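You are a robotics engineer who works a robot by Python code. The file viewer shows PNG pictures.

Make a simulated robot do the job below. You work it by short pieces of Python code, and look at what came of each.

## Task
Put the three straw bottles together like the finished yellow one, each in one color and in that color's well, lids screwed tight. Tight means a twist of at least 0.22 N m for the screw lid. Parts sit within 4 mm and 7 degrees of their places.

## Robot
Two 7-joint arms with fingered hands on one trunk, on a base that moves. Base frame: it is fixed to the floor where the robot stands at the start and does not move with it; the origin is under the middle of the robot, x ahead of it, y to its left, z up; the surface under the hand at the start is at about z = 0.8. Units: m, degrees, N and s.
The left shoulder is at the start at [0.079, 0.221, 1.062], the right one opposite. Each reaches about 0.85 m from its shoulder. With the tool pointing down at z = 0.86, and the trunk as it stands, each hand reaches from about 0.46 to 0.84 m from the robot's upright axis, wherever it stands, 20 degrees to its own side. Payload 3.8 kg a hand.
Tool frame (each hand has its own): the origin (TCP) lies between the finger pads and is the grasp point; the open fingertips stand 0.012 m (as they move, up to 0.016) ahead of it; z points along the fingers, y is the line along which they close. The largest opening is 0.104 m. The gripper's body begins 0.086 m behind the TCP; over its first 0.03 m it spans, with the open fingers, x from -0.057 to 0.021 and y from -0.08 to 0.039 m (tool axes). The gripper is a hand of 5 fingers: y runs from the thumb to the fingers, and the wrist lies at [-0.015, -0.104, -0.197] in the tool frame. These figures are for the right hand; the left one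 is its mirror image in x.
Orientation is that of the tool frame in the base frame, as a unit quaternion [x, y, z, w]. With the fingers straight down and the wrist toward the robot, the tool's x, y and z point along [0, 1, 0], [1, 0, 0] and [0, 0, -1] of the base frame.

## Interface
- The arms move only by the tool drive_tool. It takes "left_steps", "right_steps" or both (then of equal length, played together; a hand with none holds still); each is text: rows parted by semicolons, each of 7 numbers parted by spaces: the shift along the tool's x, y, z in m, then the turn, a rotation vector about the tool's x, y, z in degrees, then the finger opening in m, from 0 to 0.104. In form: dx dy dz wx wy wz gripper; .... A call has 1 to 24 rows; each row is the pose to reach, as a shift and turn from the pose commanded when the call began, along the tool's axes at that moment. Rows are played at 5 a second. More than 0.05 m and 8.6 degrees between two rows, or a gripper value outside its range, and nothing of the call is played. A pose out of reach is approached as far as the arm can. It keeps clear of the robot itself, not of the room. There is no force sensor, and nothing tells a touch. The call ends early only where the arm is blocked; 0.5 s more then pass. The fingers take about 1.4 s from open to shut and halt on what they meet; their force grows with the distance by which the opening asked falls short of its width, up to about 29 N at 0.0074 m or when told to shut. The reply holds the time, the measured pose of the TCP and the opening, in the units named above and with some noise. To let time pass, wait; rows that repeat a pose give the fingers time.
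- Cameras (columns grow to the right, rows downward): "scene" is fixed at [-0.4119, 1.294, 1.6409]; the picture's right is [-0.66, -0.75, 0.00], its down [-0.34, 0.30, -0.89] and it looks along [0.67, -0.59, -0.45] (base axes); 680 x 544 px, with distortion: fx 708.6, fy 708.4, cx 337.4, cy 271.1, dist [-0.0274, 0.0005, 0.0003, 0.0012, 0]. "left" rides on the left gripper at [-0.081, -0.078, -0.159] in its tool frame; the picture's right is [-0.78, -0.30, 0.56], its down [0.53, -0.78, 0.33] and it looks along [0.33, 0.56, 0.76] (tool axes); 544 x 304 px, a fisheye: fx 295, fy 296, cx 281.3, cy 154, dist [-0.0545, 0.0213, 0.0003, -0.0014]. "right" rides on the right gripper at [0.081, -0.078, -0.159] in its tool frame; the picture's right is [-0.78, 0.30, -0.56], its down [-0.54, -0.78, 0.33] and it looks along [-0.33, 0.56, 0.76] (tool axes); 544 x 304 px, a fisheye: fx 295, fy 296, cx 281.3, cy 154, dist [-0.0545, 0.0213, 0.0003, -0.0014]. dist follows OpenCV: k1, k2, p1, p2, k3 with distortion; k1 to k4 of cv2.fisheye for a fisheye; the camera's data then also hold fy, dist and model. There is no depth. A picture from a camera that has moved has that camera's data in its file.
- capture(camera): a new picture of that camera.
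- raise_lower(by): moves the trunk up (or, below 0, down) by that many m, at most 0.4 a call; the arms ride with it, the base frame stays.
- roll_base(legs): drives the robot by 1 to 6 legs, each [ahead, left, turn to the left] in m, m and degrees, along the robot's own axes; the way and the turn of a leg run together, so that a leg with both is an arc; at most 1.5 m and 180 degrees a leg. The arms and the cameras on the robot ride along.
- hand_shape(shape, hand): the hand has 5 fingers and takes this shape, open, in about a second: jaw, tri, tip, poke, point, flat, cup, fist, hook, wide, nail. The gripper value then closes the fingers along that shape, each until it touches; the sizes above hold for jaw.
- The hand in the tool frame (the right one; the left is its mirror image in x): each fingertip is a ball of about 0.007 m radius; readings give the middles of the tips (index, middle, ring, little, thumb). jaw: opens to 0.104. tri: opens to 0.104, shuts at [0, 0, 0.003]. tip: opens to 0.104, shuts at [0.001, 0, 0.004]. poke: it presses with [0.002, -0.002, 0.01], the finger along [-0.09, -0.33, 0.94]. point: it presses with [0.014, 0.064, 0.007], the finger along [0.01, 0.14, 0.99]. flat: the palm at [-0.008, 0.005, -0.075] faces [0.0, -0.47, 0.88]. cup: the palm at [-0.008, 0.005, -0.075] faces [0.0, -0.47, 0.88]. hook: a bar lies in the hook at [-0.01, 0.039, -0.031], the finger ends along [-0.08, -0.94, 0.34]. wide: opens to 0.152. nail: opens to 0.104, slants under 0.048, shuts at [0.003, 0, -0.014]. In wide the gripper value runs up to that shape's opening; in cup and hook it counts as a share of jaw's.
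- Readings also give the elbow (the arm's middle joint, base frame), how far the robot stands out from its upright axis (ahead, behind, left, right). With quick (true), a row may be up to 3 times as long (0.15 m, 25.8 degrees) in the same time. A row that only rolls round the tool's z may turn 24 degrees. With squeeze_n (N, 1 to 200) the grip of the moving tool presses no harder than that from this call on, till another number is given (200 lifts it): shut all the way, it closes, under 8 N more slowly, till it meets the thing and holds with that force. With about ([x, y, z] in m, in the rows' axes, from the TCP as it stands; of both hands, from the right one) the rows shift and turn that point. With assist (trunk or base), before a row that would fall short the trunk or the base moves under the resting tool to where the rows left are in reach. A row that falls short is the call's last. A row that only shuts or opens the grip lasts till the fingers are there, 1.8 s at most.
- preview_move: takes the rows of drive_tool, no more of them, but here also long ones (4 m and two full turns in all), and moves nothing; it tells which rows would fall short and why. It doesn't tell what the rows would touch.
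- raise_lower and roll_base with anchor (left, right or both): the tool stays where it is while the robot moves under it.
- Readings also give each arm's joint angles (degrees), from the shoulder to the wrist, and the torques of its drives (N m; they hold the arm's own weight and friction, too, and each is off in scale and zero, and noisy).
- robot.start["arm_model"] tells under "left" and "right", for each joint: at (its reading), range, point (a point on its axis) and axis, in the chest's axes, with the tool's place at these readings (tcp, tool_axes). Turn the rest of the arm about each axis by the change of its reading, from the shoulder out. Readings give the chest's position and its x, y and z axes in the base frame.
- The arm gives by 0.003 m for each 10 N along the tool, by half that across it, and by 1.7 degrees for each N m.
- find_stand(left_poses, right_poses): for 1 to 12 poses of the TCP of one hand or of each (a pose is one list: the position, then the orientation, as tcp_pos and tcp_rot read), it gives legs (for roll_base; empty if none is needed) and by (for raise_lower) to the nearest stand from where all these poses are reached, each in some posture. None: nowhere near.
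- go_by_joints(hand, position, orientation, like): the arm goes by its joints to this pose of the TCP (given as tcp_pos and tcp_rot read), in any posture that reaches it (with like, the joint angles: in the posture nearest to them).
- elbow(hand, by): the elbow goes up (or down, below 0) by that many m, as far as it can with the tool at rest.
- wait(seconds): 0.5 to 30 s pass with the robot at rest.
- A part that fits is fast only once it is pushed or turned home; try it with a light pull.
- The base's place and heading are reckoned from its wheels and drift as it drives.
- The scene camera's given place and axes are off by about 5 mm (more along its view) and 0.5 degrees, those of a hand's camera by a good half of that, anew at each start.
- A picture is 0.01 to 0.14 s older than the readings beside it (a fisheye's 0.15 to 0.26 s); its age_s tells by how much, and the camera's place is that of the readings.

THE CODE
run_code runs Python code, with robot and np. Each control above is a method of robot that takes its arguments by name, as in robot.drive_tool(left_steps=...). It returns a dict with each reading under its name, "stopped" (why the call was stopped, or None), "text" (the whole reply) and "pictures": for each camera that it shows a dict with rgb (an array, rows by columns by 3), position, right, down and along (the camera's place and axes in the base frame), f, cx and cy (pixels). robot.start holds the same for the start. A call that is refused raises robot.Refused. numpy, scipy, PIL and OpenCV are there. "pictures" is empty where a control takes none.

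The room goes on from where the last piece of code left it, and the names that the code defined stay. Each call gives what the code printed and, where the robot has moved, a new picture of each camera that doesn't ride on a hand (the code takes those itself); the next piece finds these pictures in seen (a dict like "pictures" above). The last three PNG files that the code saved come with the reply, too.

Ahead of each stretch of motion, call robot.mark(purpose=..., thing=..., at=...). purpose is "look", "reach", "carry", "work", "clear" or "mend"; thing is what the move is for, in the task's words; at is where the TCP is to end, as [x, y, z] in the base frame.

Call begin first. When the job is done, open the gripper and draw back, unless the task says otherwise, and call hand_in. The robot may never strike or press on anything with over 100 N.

Request:
begin()

```text
The code runs in /workdir/runs/start0.
clock: 0.0
left_tcp_pos: [0.261, 0.3788, 1.0867]
left_tcp_rot: [0.707, 0.707, -0.001, 0.0]
left_grip_width: 0.1034
left_shape: jaw
left_fingertips: [[-0.0065, 0.0576, 0.0042], [0.0112, 0.0585, 0.0039], [0.0281, 0.0595, -0.0004], [0.0433, 0.057, -0.0191], [0.0004, -0.0592, 0.0019]]
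left_joint angles: [100.9, 133.6, -36.4, 135.3, 123.6, -85.5, 13.2]
left_joint torques: [-2.82, 0.33, 4.26, -3.63, -0.18, 0.8, -0.01]
left_elbow: [-0.1076, 0.4458, 1.0962]
right_tcp_pos: [0.4237, 0.071, 1.0933]
right_tcp_rot: [0.707, 0.707, -0.001, 0.0]
right_grip_width: 0.1038
right_shape: jaw
right_fingertips: [[0.0062, 0.0588, 0.0034], [-0.011, 0.0587, 0.0041], [-0.0287, 0.0591, 0.0004], [-0.0429, 0.0573, -0.0185], [-0.0004, -0.0585, 0.0026]]
right_joint angles: [134.9, 14.2, -78.2, 103.2, -93.5, 101.3, -92.0]
right_joint torques: [12.37, 1.47, 6.86, -3.79, -0.81, -0.02, -0.01]
right_elbow: [0.3235, -0.2654, 1.2135]
trunk travel left (down, up): [-0.15, 0.306]
robot x, y, heading: [-0.0012, 0.0013, -0.2]
stands out: [0.501, 0.316, 0.518, 0.321]
chest position: [0.0407, 0.0003, 1.0709]
chest axes: [[0.97, 0.0, -0.2429], [0.0, 1.0, -0.0001], [0.2429, 0.0001, 0.97]]
at 0 s; pictures: scene
```

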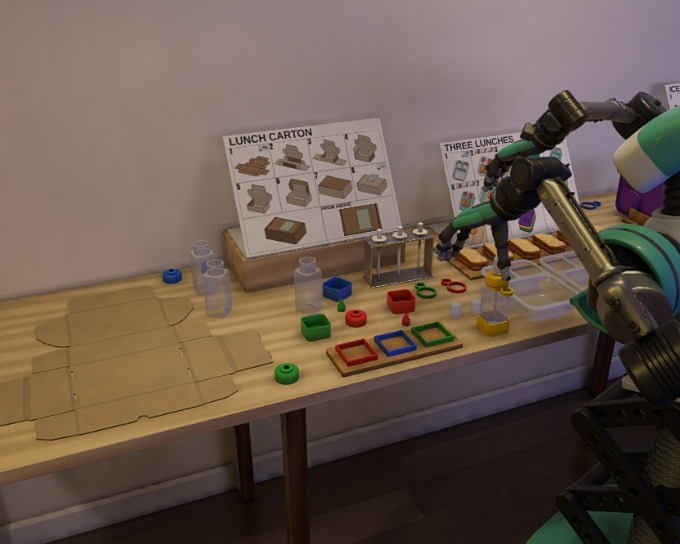

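```python
import numpy as np, cv2
from PIL import Image
print(robot.start.keys())
print(robot.start['text'] if 'text' in robot.start else '')
P={}
for c in ['scene','left','right']:
    r=robot.capture(camera=c)
    p=r['pictures'][c]; P[c]=p
    print(c,{k:v for k,v in p.items() if k!='rgb'})
im=Image.fromarray(P['scene']['rgb']).crop((140,200,560,410)).resize((1680,840),Image.LANCZOS); im.save('s.png')
for c in ['left','right']:
    Image.fromarray(P[c]['rgb']).resize((1088,608),Image.LANCZOS).save(c+'.png')
print(robot.start['arm_model'])
```

```text
dict_keys(['stopped', 'text', 'clock', 'left_tcp_pos', 'left_tcp_rot', 'left_grip_width', 'left_shape', 'left_fingertips', 'left_joint angles', 'left_joint torques', 'left_elbow', 'right_tcp_pos', 'right_tcp_rot', 'right_grip_width', 'right_shape', 'right_fingertips', 'right_joint angles', 'right_joint torques', 'right_elbow', 'trunk travel left (down, up)', 'robot x, y, heading', 'stands out', 'chest position', 'chest axes', 'pictures', 'arm_model'])
clock: 0.0
left_tcp_pos: [0.261, 0.3788, 1.0867]
left_tcp_rot: [0.707, 0.707, -0.001, 0.0]
left_grip_width: 0.1034
left_shape: jaw
left_fingertips: [[-0.0065, 0.0576, 0.0042], [0.0112, 0.0585, 0.0039], [0.0281, 0.0595, -0.0004], [0.0433, 0.057, -0.0191], [0.0004, -0.0592, 0.0019]]
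left_joint angles: [100.9, 133.6, -36.4, 135.3, 123.6, -85.5, 13.2]
left_joint torques: [-2.82, 0.33, 4.26, -3.63, -0.18, 0.8, -0.01]
left_elbow: [-0.1076, 0.4458, 1.0962]
right_tcp_pos: [0.4237, 0.071, 1.0933]
right_tcp_rot: [0.707, 0.707, -0.001, 0.0]
right_grip_width: 0.1038
right_shape: jaw
right_fingertips: [[0.0062, 0.0588, 0.0034], [-0.011, 0.0587, 0.0041], [-0.0287, 0.0591, 0.0004], [-0.0429, 0.0573, -0.0185], [-0.0004, -0.0585, 0.0026]]
right_joint angles: [134.9, 14.2, -78.2, 103.2, -93.5, 101.3, -92.0]
right_joint torques: [12.37, 1.47, 6.86, -3.79, -0.81, -0.02, -0.01]
right_elbow: [0.3235, -0.2654, 1.2135]
trunk travel left (down, up): [-0.15, 0.306]
robot x, y, heading: [-0.0012, 0.0013, -0.2]
stands out: [0.501, 0.316, 0.518, 0.321]
chest position: [0.0407, 0.0003, 1.0709]
chest axes: [[0.97, 0.0, -0.2429], [0.0, 1.0, -0.0001], [0.2429, 0.0001, 0.97]]
scene {'position': array([-0.4119,  1.294 ,  1.6409]), 'right': array([-0.6625, -0.7491,  0.    ]), 'down': array([-0.3399,  0.3006, -0.8911]), 'along': array([ 0.6675, -0.5903, -0.4538]), 'f': 708.6, 'cx': 337.4, 'cy': 271.1, 'fy': 708.4, 'dist': array([-0.0274,  0.0005,  0.0003,  0.0012,  0.    ]), 'model': 'radial', 'age_s': 0.066}
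left {'position': array([0.1836, 0.3001, 1.2459]), 'right': array([-0.296 , -0.7762, -0.5566]), 'down': array([-0.7773,  0.5344, -0.3319]), 'along': array([ 0.5551,  0.3344, -0.7616]), 'f': 295.0, 'cx': 281.3, 'cy': 154.0, 'fy': 296.0, 'dist': array([-0.0545,  0.0213,  0.0003, -0.0014]), 'model': 'fisheye', 'age_s': 0.176}
right {'position': array([0.3469, 0.1518, 1.2527]), 'right': array([ 0.2966, -0.7754,  0.5576]), 'down': array([-0.7771, -0.5353, -0.3311]), 'along': array([ 0.5551, -0.335 , -0.7613]), 'f': 295.0, 'cx': 281.3, 'cy': 154.0, 'fy': 296.0, 'dist': array([-0.0545,  0.0213,  0.0003, -0.0014]), 'model': 'fisheye', 'age_s': 0.204}
{'left': {'at': [100.9, 133.57, -36.43, 135.3, 123.61, -85.5, 13.16], 'range': [[-66.0, 170.0], [-23.0, 147.0], [-147.0, 147.0], [2.0, 144.0], [-164.0, 164.0], [-115.0, 115.0], [-172.0, 172.0]], 'point': [[0.0397, 0.152, 0.0002], [0.0397, 0.221, 0.0002], [-0.0196, 0.2845, -0.0112], [-0.1499, 0.4447, -0.012], [-0.0879, 0.4445, 0.0776], [0.0618, 0.3938, 0.235], [0.1046, 0.3939, 0.2004]], 'axis': [[0.0, -1.0, -0.0001], [-0.1892, -0.0001, 0.9819], [0.6767, -0.7246, 0.1303], [0.6848, 0.5546, -0.4727], [-0.6711, 0.2272, -0.7057], [-0.1426, -0.9737, -0.1779], [-0.7779, -0.0009, 0.6284]], 'slides': [False, False, False, False, False, False, False], 'tcp': [0.2111, 0.379, 0.0691], 'tool_axes': [[-0.0005, 1.0, 0.0008], [0.97, 0.0003, 0.2431], [0.2431, 0.0009, -0.97]]}, 'right': {'at': [134.89, 14.21, -78.22, 103.19, -93.53, 101.31, -92.01], 'range': [[-66.0, 170.0], [-23.0, 147.0], [-147.0, 147.0], [2.0, 144.0], [-164.0, 164.0], [-115.0, 115.0], [-172.0, 172.0]], 'point': [[0.0397, -0.1522, 0.0002], [0.0397, -0.2212, 0.0002], [0.0999, -0.2427, 0.0601], [0.2411, -0.2648, 0.2093], [0.2472, -0.1627, 0.2469], [0.218, 0.0559, 0.2803], [0.2607, 0.0559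, 0.2457]], 'axis': [[0.0, -1.0, -0.0001], [0.7058, 0.0001, -0.7084], [0.6867, -0.2455, 0.6842], [-0.7265, -0.198, 0.6581], [-0.1313, 0.9799, 0.15], [-0.6285, 0.0347, -0.777], [0.7775, 0.0004, -0.6289]], 'slides': [False, False, False, False, False, False, False], 'tcp': [0.3671, 0.071, 0.1143], 'tool_axes': [[-0.0005, 1.0, 0.0], [0.9702, 0.0004, 0.2424], [0.2424, 0.0001, -0.9702]]}}
at 0 s; pictures: s.png, left.png, right.png
```

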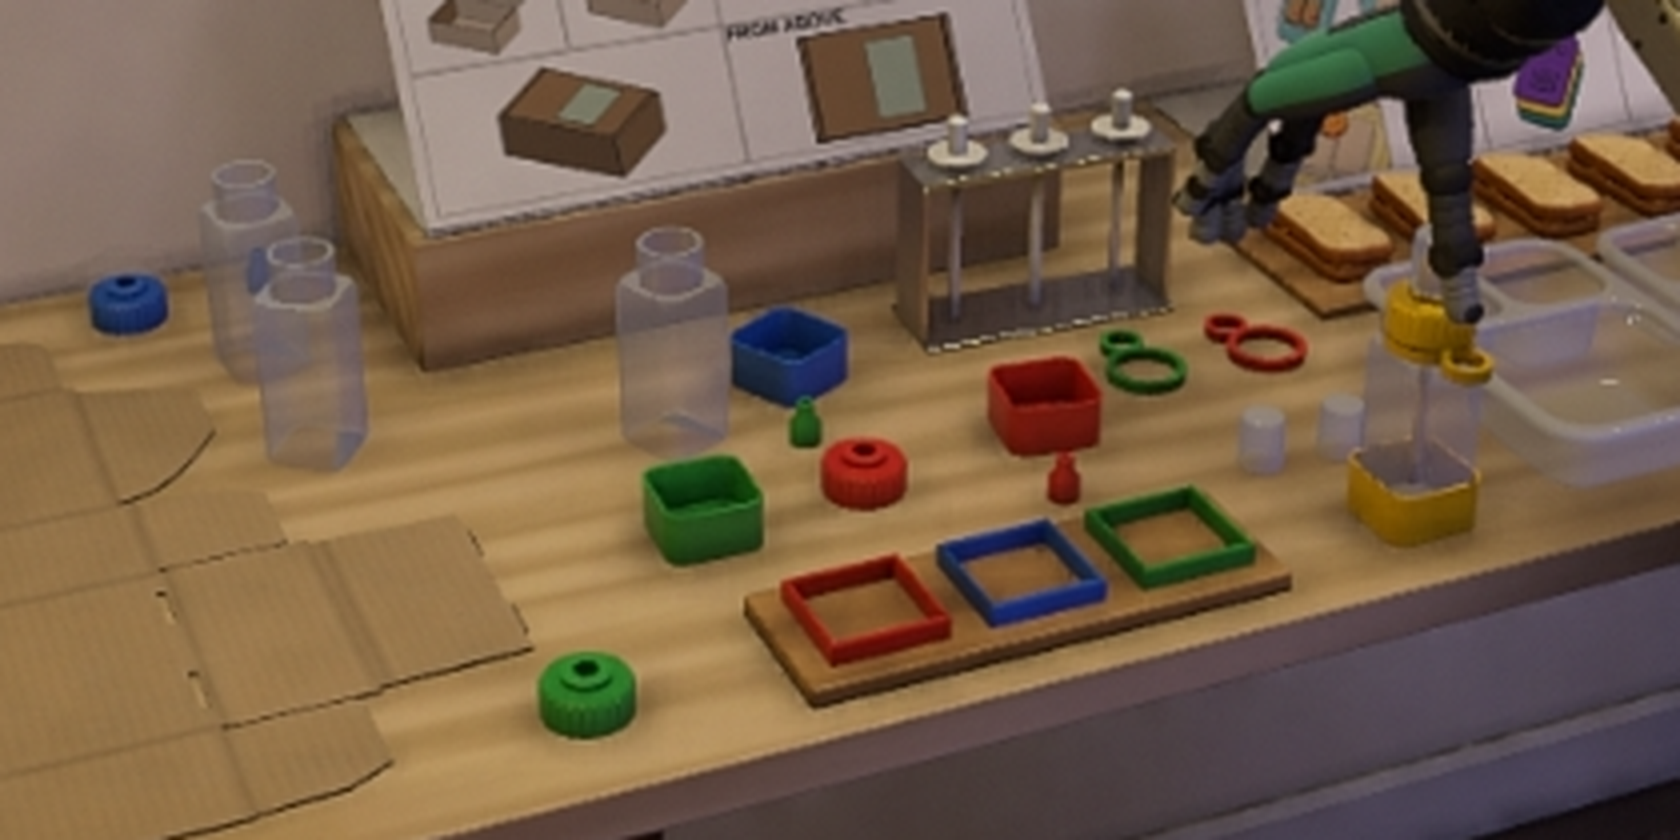

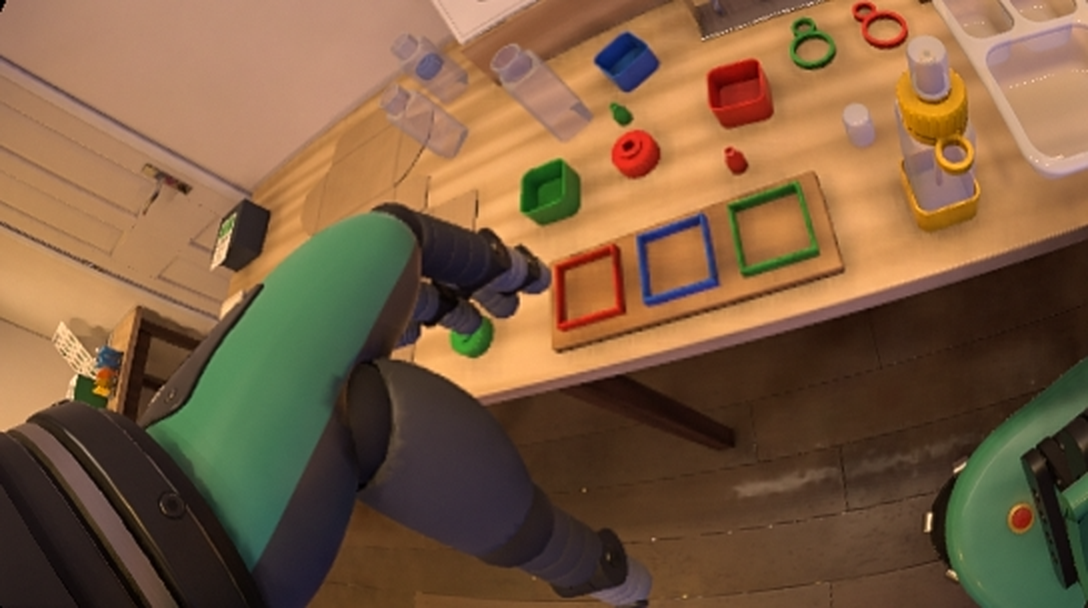

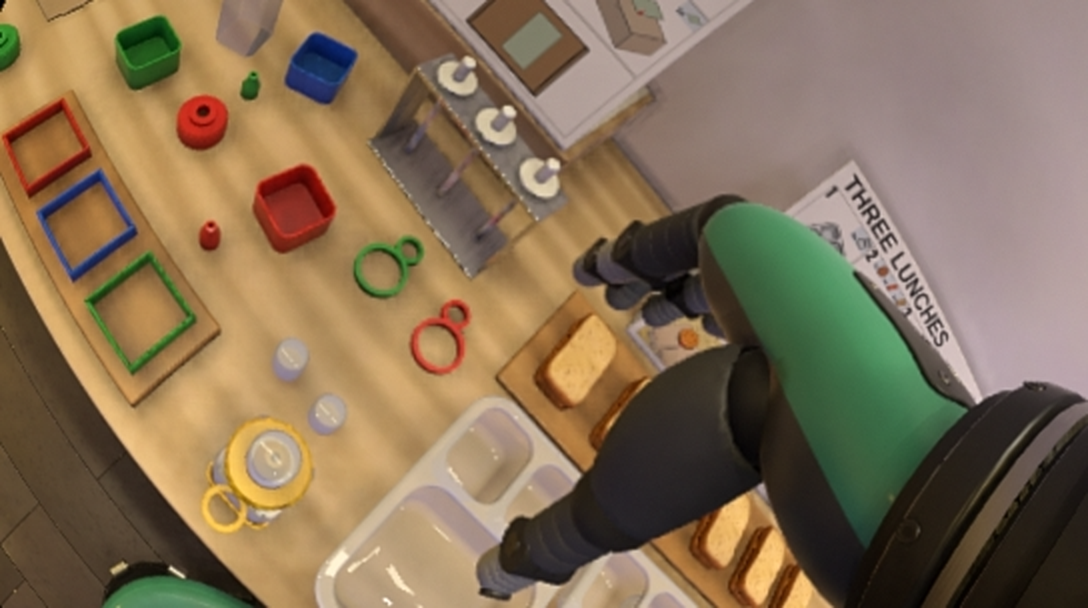

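```python
from scipy.spatial.transform import Rotation as R
def cap(c,n=1):
    ps=[robot.capture(camera=c)['pictures'][c] for i in range(n)]
    p=dict(ps[-1]); p['rgb']=np.mean([q['rgb'].astype(float) for q in ps],0).round().astype(np.uint8)
    for k in ['position','right','down','along']:
        p[k]=np.mean([q[k] for q in ps],0)
    return p
def Kof(p): return np.array([[p['f'],0,p['cx']],[0,p.get('fy',p['f']),p['cy']],[0,0,1.]])
def Rof(p):
    M=np.array([p['right'],p['down'],p['along']]); u,s,vt=np.linalg.svd(M); return u@vt
def proj(p,X):
    X=np.atleast_2d(np.array(X,float)); Xc=(X-p['position'])@Rof(p).T
    if p['model']=='fisheye':
        r=np.hypot(Xc[:,0],Xc[:,1]); th=np.arctan2(r,Xc[:,2]); k=p['dist']
        td=th*(1+k[0]*th**2+k[1]*th**4+k[2]*th**6+k[3]*th**8); s=td/np.maximum(r,1e-9)
        return np.c_[p['f']*s*Xc[:,0]+p['cx'],p['fy']*s*Xc[:,1]+p['cy']]
    return cv2.projectPoints(Xc,np.zeros(3),np.zeros(3),Kof(p),np.array(p['dist']))[0].reshape(-1,2)
def ray(p,uv):
    uv=np.array(uv,float).reshape(-1,1,2)
    if p['model']=='fisheye':
        x=(uv[:,0,0]-p['cx'])/p['f']; y=(uv[:,0,1]-p['cy'])/p['fy']; td=np.hypot(x,y); th=td.copy(); k=p['dist']
        for i in range(20): th=td/(1+k[0]*th**2+k[1]*th**4+k[2]*th**6+k[3]*th**8)
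        s=np.sin(th)/np.maximum(td,1e-9); d=np.c_[x*s,y*s,np.cos(th)]
    else:
        n=cv2.undistortPoints(uv,Kof(p),np.array(p['dist'])).reshape(-1,2); d=np.c_[n,np.ones(len(n))]
        d/=np.linalg.norm(d,axis=1)[:,None]
    return d@Rof(p)
def onz(p,uv,z):
    d=ray(p,uv); t=(z-p['position'][2])/d[:,2]; return (p['position']+d*t[:,None]).squeeze()
def tri(obs):
    A=np.zeros((3,3));b=np.zeros(3)
    for p,uv in obs:
        d=ray(p,uv)[0]; M=np.eye(3)-np.outer(d,d); A+=M; b+=M@p['position']
    X=np.linalg.solve(A,b)
    return X,[np.round(proj(p,X)[0]-uv,1) for p,uv in obs]
def zoom(p,box,s,name,grid=True,gam=1.0):
    x0,y0,x1,y1=box
    im=p['rgb'][y0:y1,x0:x1]
    im=cv2.resize(im,None,fx=s,fy=s,interpolation=cv2.INTER_CUBIC)
    if gam!=1: im=(255*(im/255.)**gam).astype(np.uint8)
    im=np.ascontiguousarray(im)
    if grid:
        st=10 if s>=5 else 20
        for x in range((x0//st+1)*st,x1,st):
            X=int((x-x0+.5)*s); cv2.line(im,(X,0),(X,8),(255,255,255),1); cv2.putText(im,str(x),(X-12,20),0,.38,(255,255,255),1)
        for y in range((y0//st+1)*st,y1,st):
            Y=int((y-y0+.5)*s); cv2.line(im,(0,Y),(8,Y),(255,255,255),1); cv2.putText(im,str(y),(10,Y+4),0,.38,(255,255,255),1)
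    if name: Image.fromarray(im).save(name)
    return im
np.set_printoptions(precision=4,suppress=True,linewidth=160)
P0={c:cap(c,10) for c in ['scene','left','right']}
zoom(P0['left'],(400,0,520,130),8,'a.png')
zoom(P0['scene'],(430,240,540,350),9,'b.png',gam=.8)
zoom(P0['scene'],(140,220,270,330),9,'c.png',gam=.8)
```

```text
at 0 s; pictures: a.png, b.png, c.png
```

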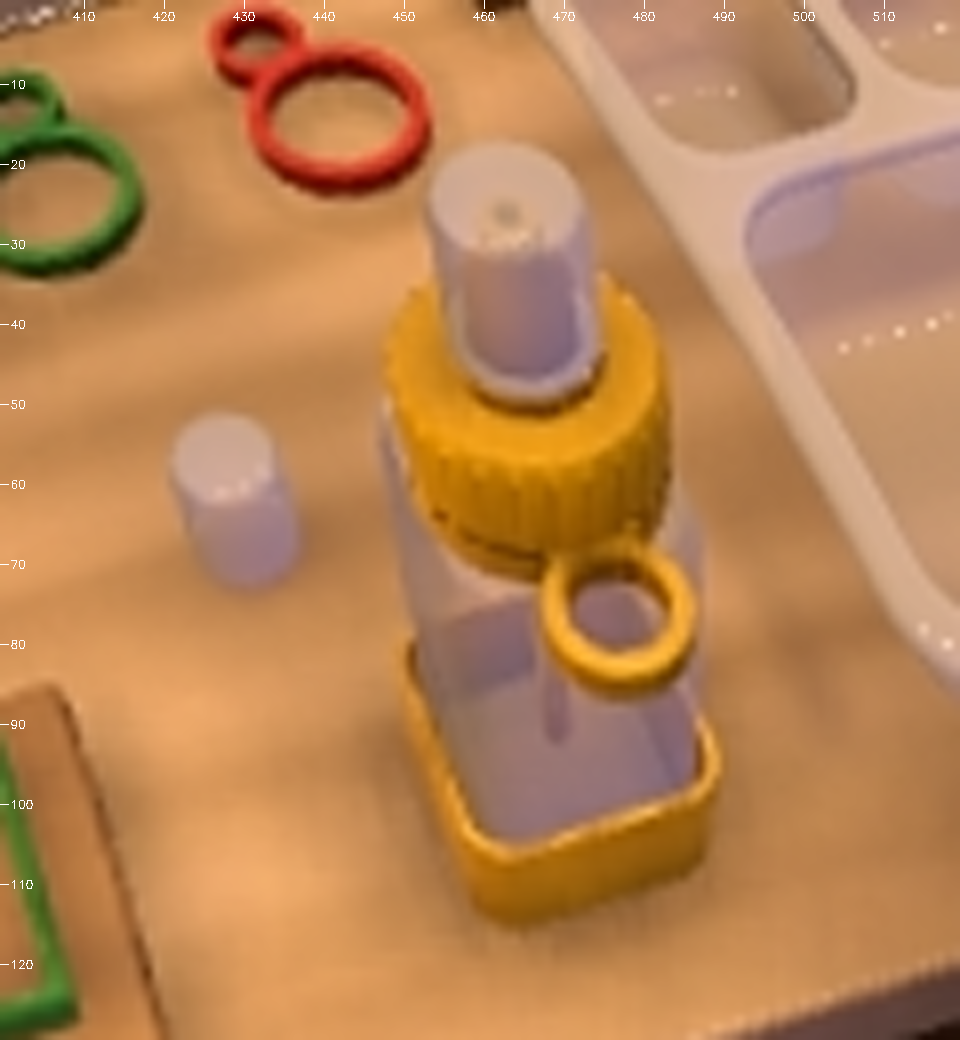

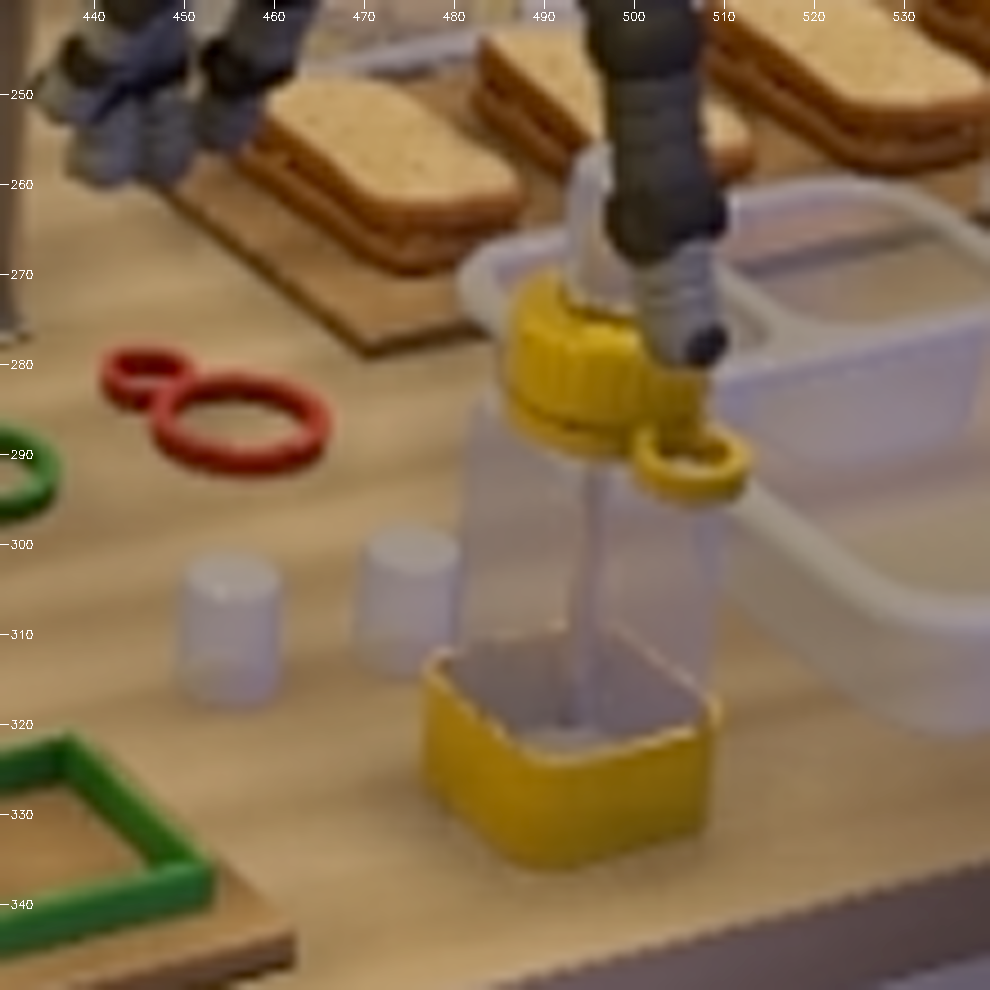

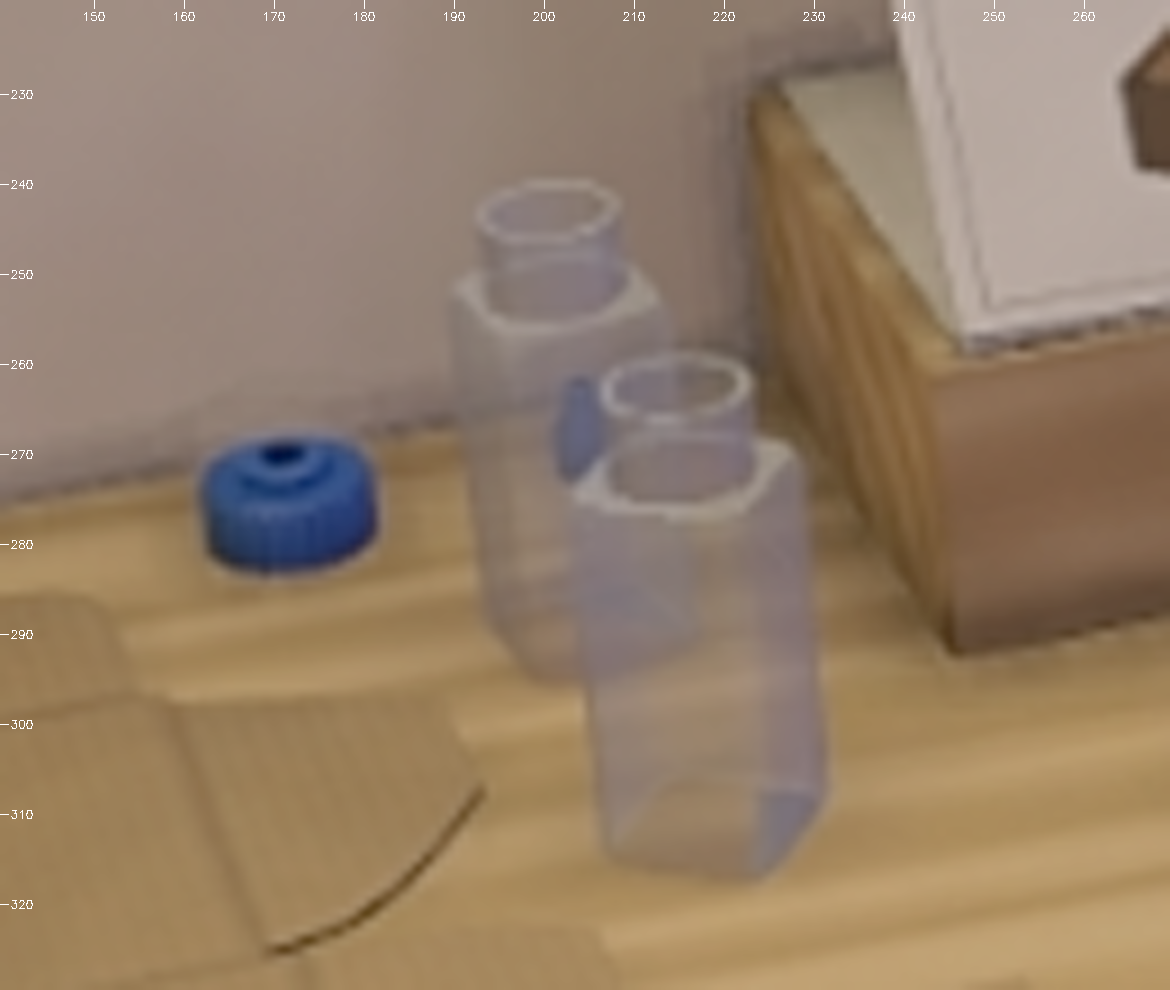

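```python
zoom(P0['left'],(170,0,340,100),8,'a.png')
zoom(P0['scene'],(270,215,480,390),6,'b.png',gam=.8)
zoom(P0['right'],(0,0,300,290),4,'c.png',gam=.9)
```

```text
at 0 s; pictures: a.png, b.png, c.png
```

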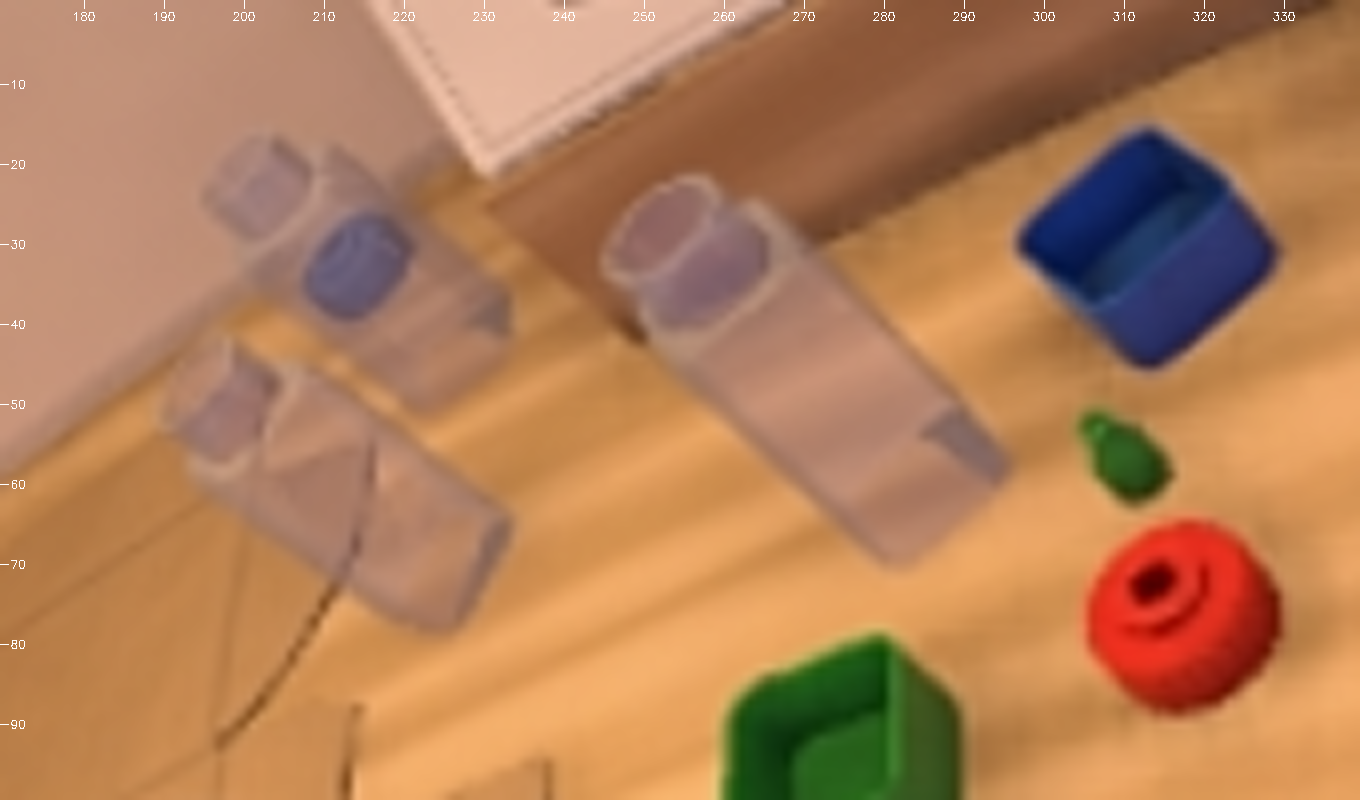

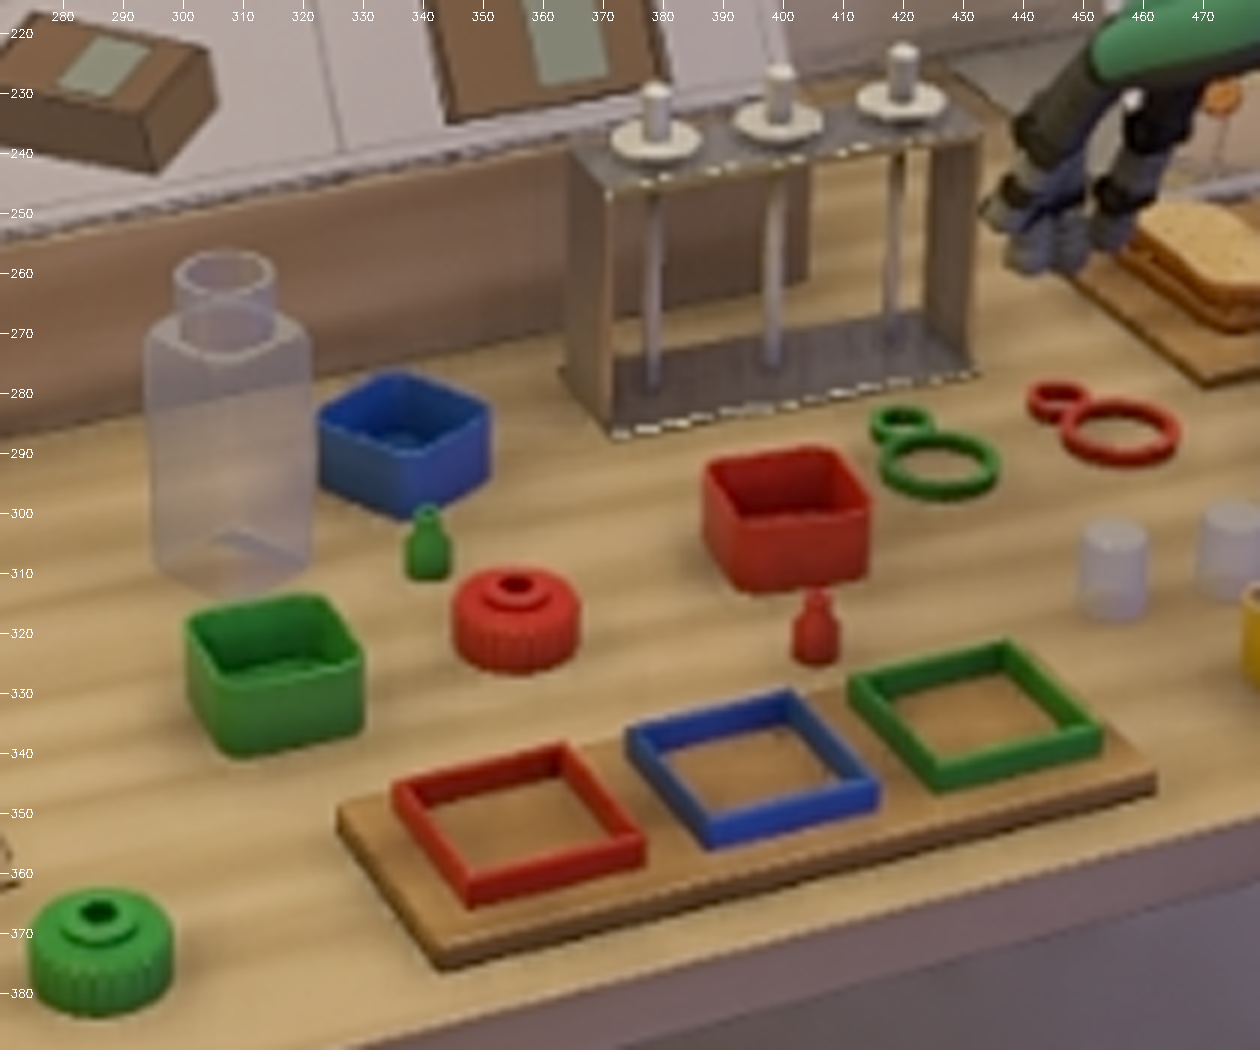

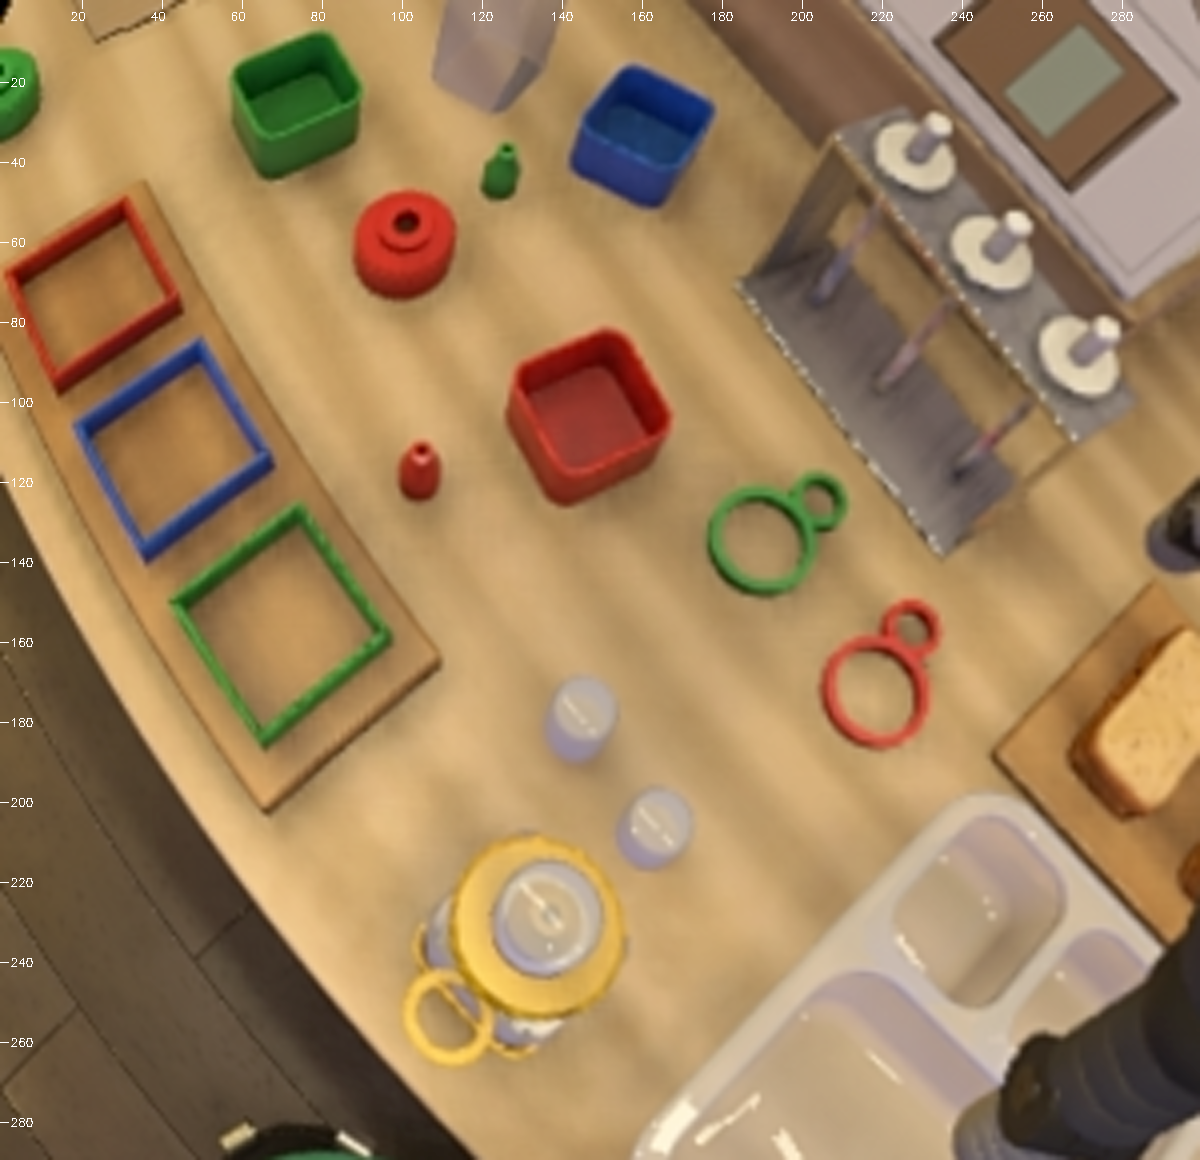

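```python
zoom(P0['scene'],(540,160,680,260),9,'a.png',gam=.7)
zoom(P0['right'],(272,100,544,304),5,'b.png',gam=.9)
zoom(P0['scene'],(0,230,340,490),4,'c.png',gam=.8)
S,L,Rr=P0['scene'],P0['left'],P0['right']
print(onz(S,(590,205),.8))
print('red lid hole',tri([(S,(355.3,311.7)),(L,(313.5,72)),(Rr,(101,55))]))
print('green spout tip',tri([(S,(340.7,299.5)),(L,(306.3,52.5)),(Rr,(126,36.5))]))
print('red ring',tri([(S,(456.2,286.3)),(L,(441.7,14.5)),(Rr,(218.2,172.3))]))
print('cap top',tri([(S,(455.3,303.5)),(L,(427.3,56.3)),(Rr,(145.3,177))]))
```

```text
[ 0.6384 -0.718   0.8   ]
red lid hole (array([0.6054, 0.3463, 0.8319]), [array([-2. , -0.8]), array([ 2.9, -1.6]), array([-2.9,  0.4])])
green spout tip (array([0.6651, 0.3367, 0.8346]), [array([-1.8, -0.6]), array([ 2.4, -1.9]), array([-2.9,  0.5])])
red ring (array([0.555 , 0.0575, 0.8144]), [array([-3.2, -0.6]), array([ 2.6, -1.8]), array([-2.7,  2.1])])
cap top (array([0.4745, 0.1579, 0.8374]), [array([-3. , -0.5]), array([ 3.2, -1.3]), array([-2.5,  1.6])])
at 0 s; pictures: a.png, b.png, c.png
```

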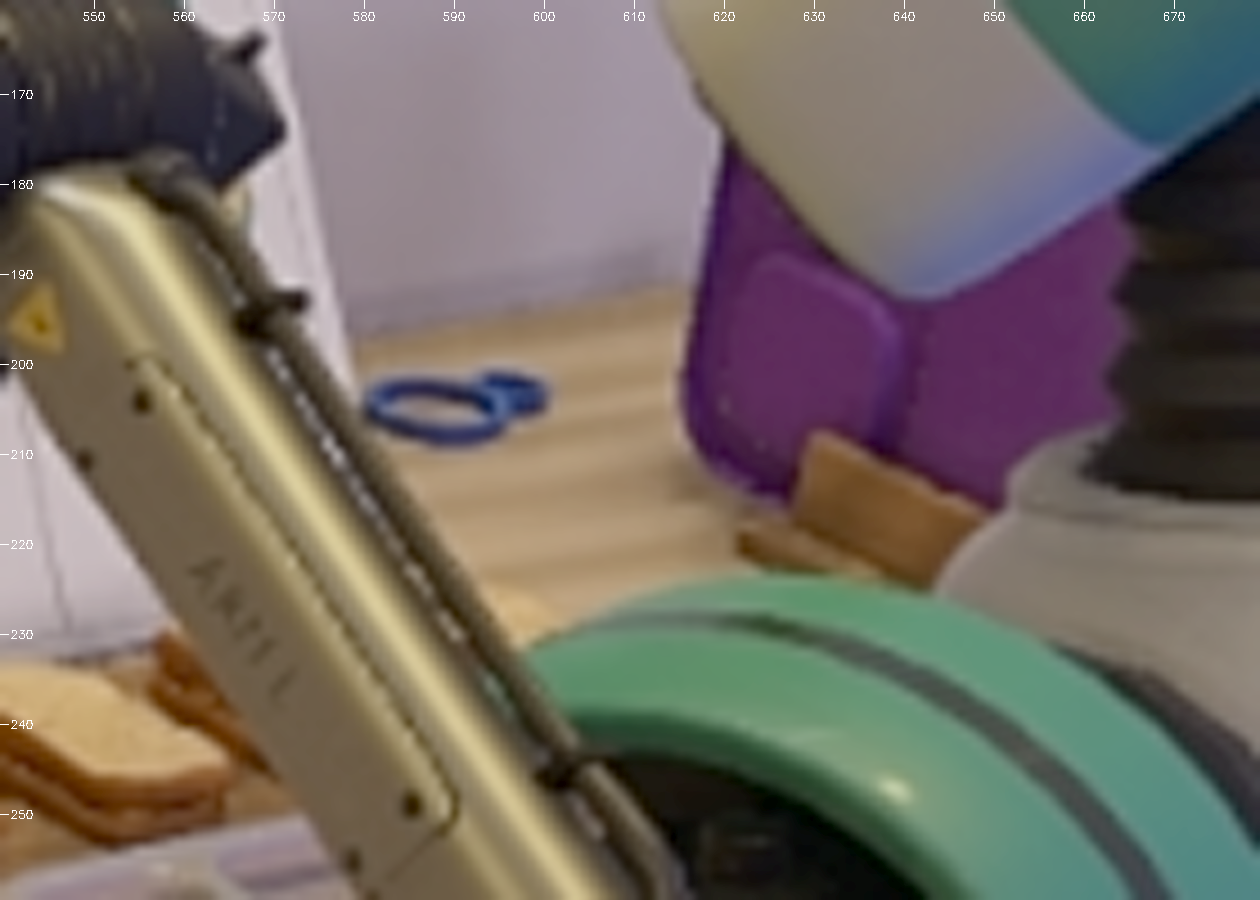

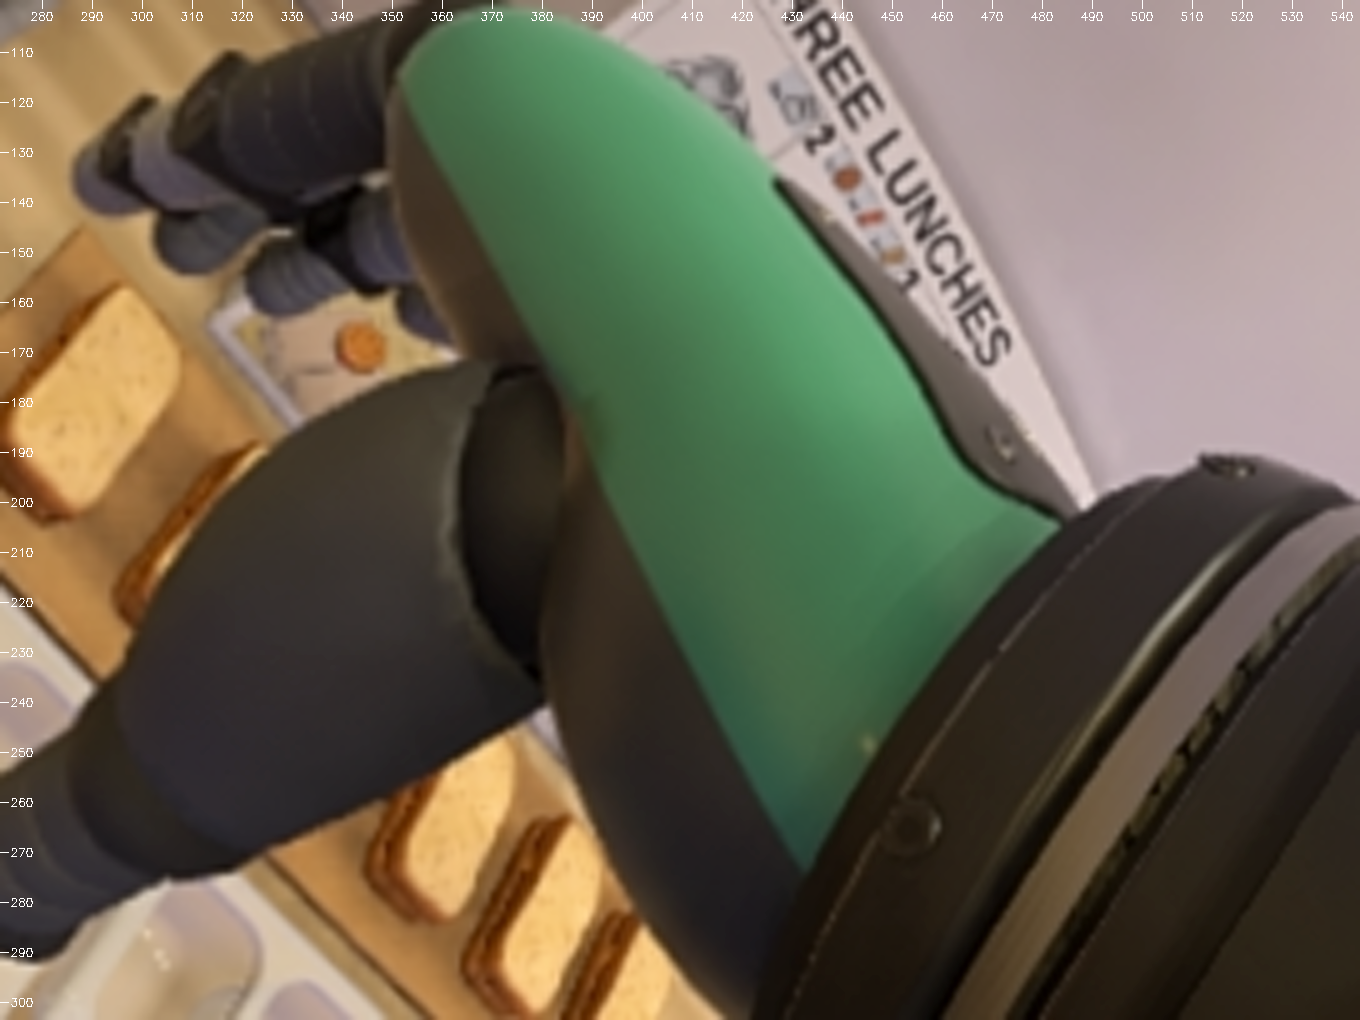

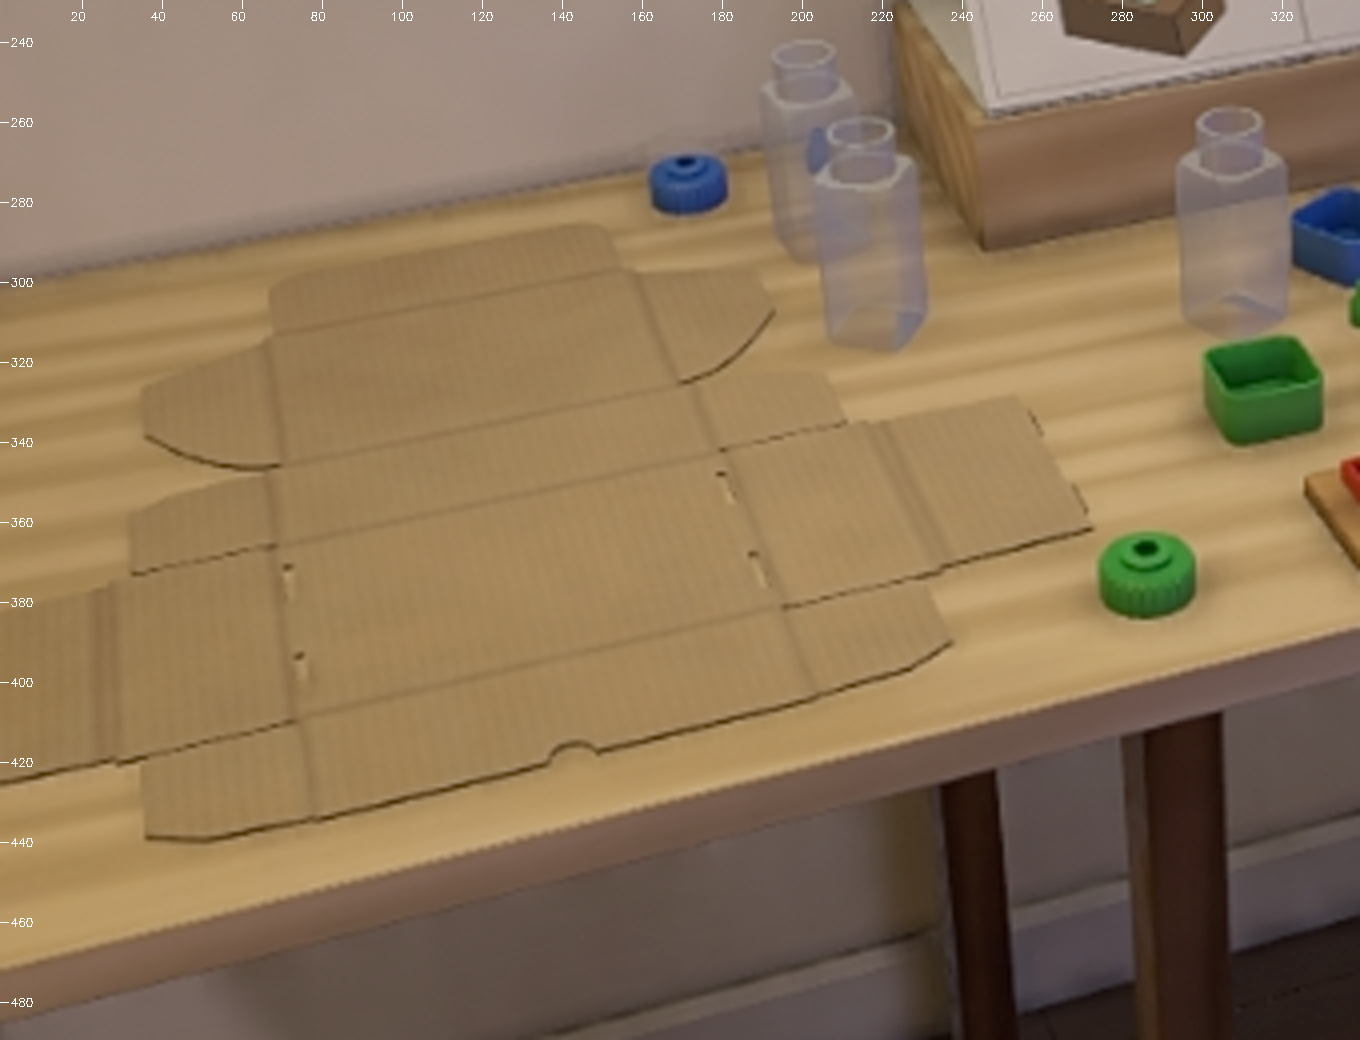

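```python
import time, os
print(os.cpu_count())
for n,uv,z in [('blue lid',(171.5,270),.83),('blue spout',(204,268),.81),('bottle3 top',(200.7,243),.925),('bottle2 top',(214.7,262.3),.925),('bottle1 top',(307,260),.925),
  ('green lid',(286,366.5),.83),('edge1',(0,471),.8),('edge2',(340,386.5),.8),('edge3',(540,335),.8),('back',(150,274),.8),('back2',(600,194),.8),('box corner',(245.5,292.5),.8),('box top',(245,260),.88),('box back',(223,229.5),.88),
  ('blue ring',(588,205.2),.805),('well r',(356,351),.82),('well b',(395,342),.82),('well g',(432,333),.82),('straw1',(379,229.5),.94),('straw3',(420,222.7),.94)]:
    print(n,onz(S,uv,z))
zoom(P0['left'],(260,70,440,190),8,'a.png')
zoom(P0['right'],(0,30,120,210),7,'b.png')
zoom(P0['scene'],(320,310,470,385),10,'c.png')
```

```text
2
blue lid [1.0643 0.5501 0.83  ]
blue spout [1.0545 0.4621 0.81  ]
bottle3 top [0.9725 0.5111 0.925 ]
bottle2 top [0.8602 0.5434 0.925 ]
bottle1 top [0.7296 0.3778 0.925 ]
green lid [0.5346 0.594  0.83  ]
edge1 [0.6451 1.1225 0.8   ]
edge2 [0.444  0.5303 0.8   ]
edge3 [0.2919 0.0701 0.8   ]
back [1.1357 0.5763 0.8   ]
back2 [ 0.6697 -0.8329  0.8   ]
box corner [0.8882 0.4474 0.8   ]
box top [0.9018 0.4337 0.88  ]
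box back [1.0944 0.371  0.88  ]
blue ring [ 0.6355 -0.6997  0.805 ]
well r [0.4941 0.4409 0.82  ]
well b [0.4644 0.355  0.82  ]
well g [0.4363 0.2687 0.82  ]
straw1 [0.7205 0.1557 0.94  ]
straw3 [0.6826 0.0484 0.94  ]
at 0 s; pictures: a.png, b.png, c.png
```

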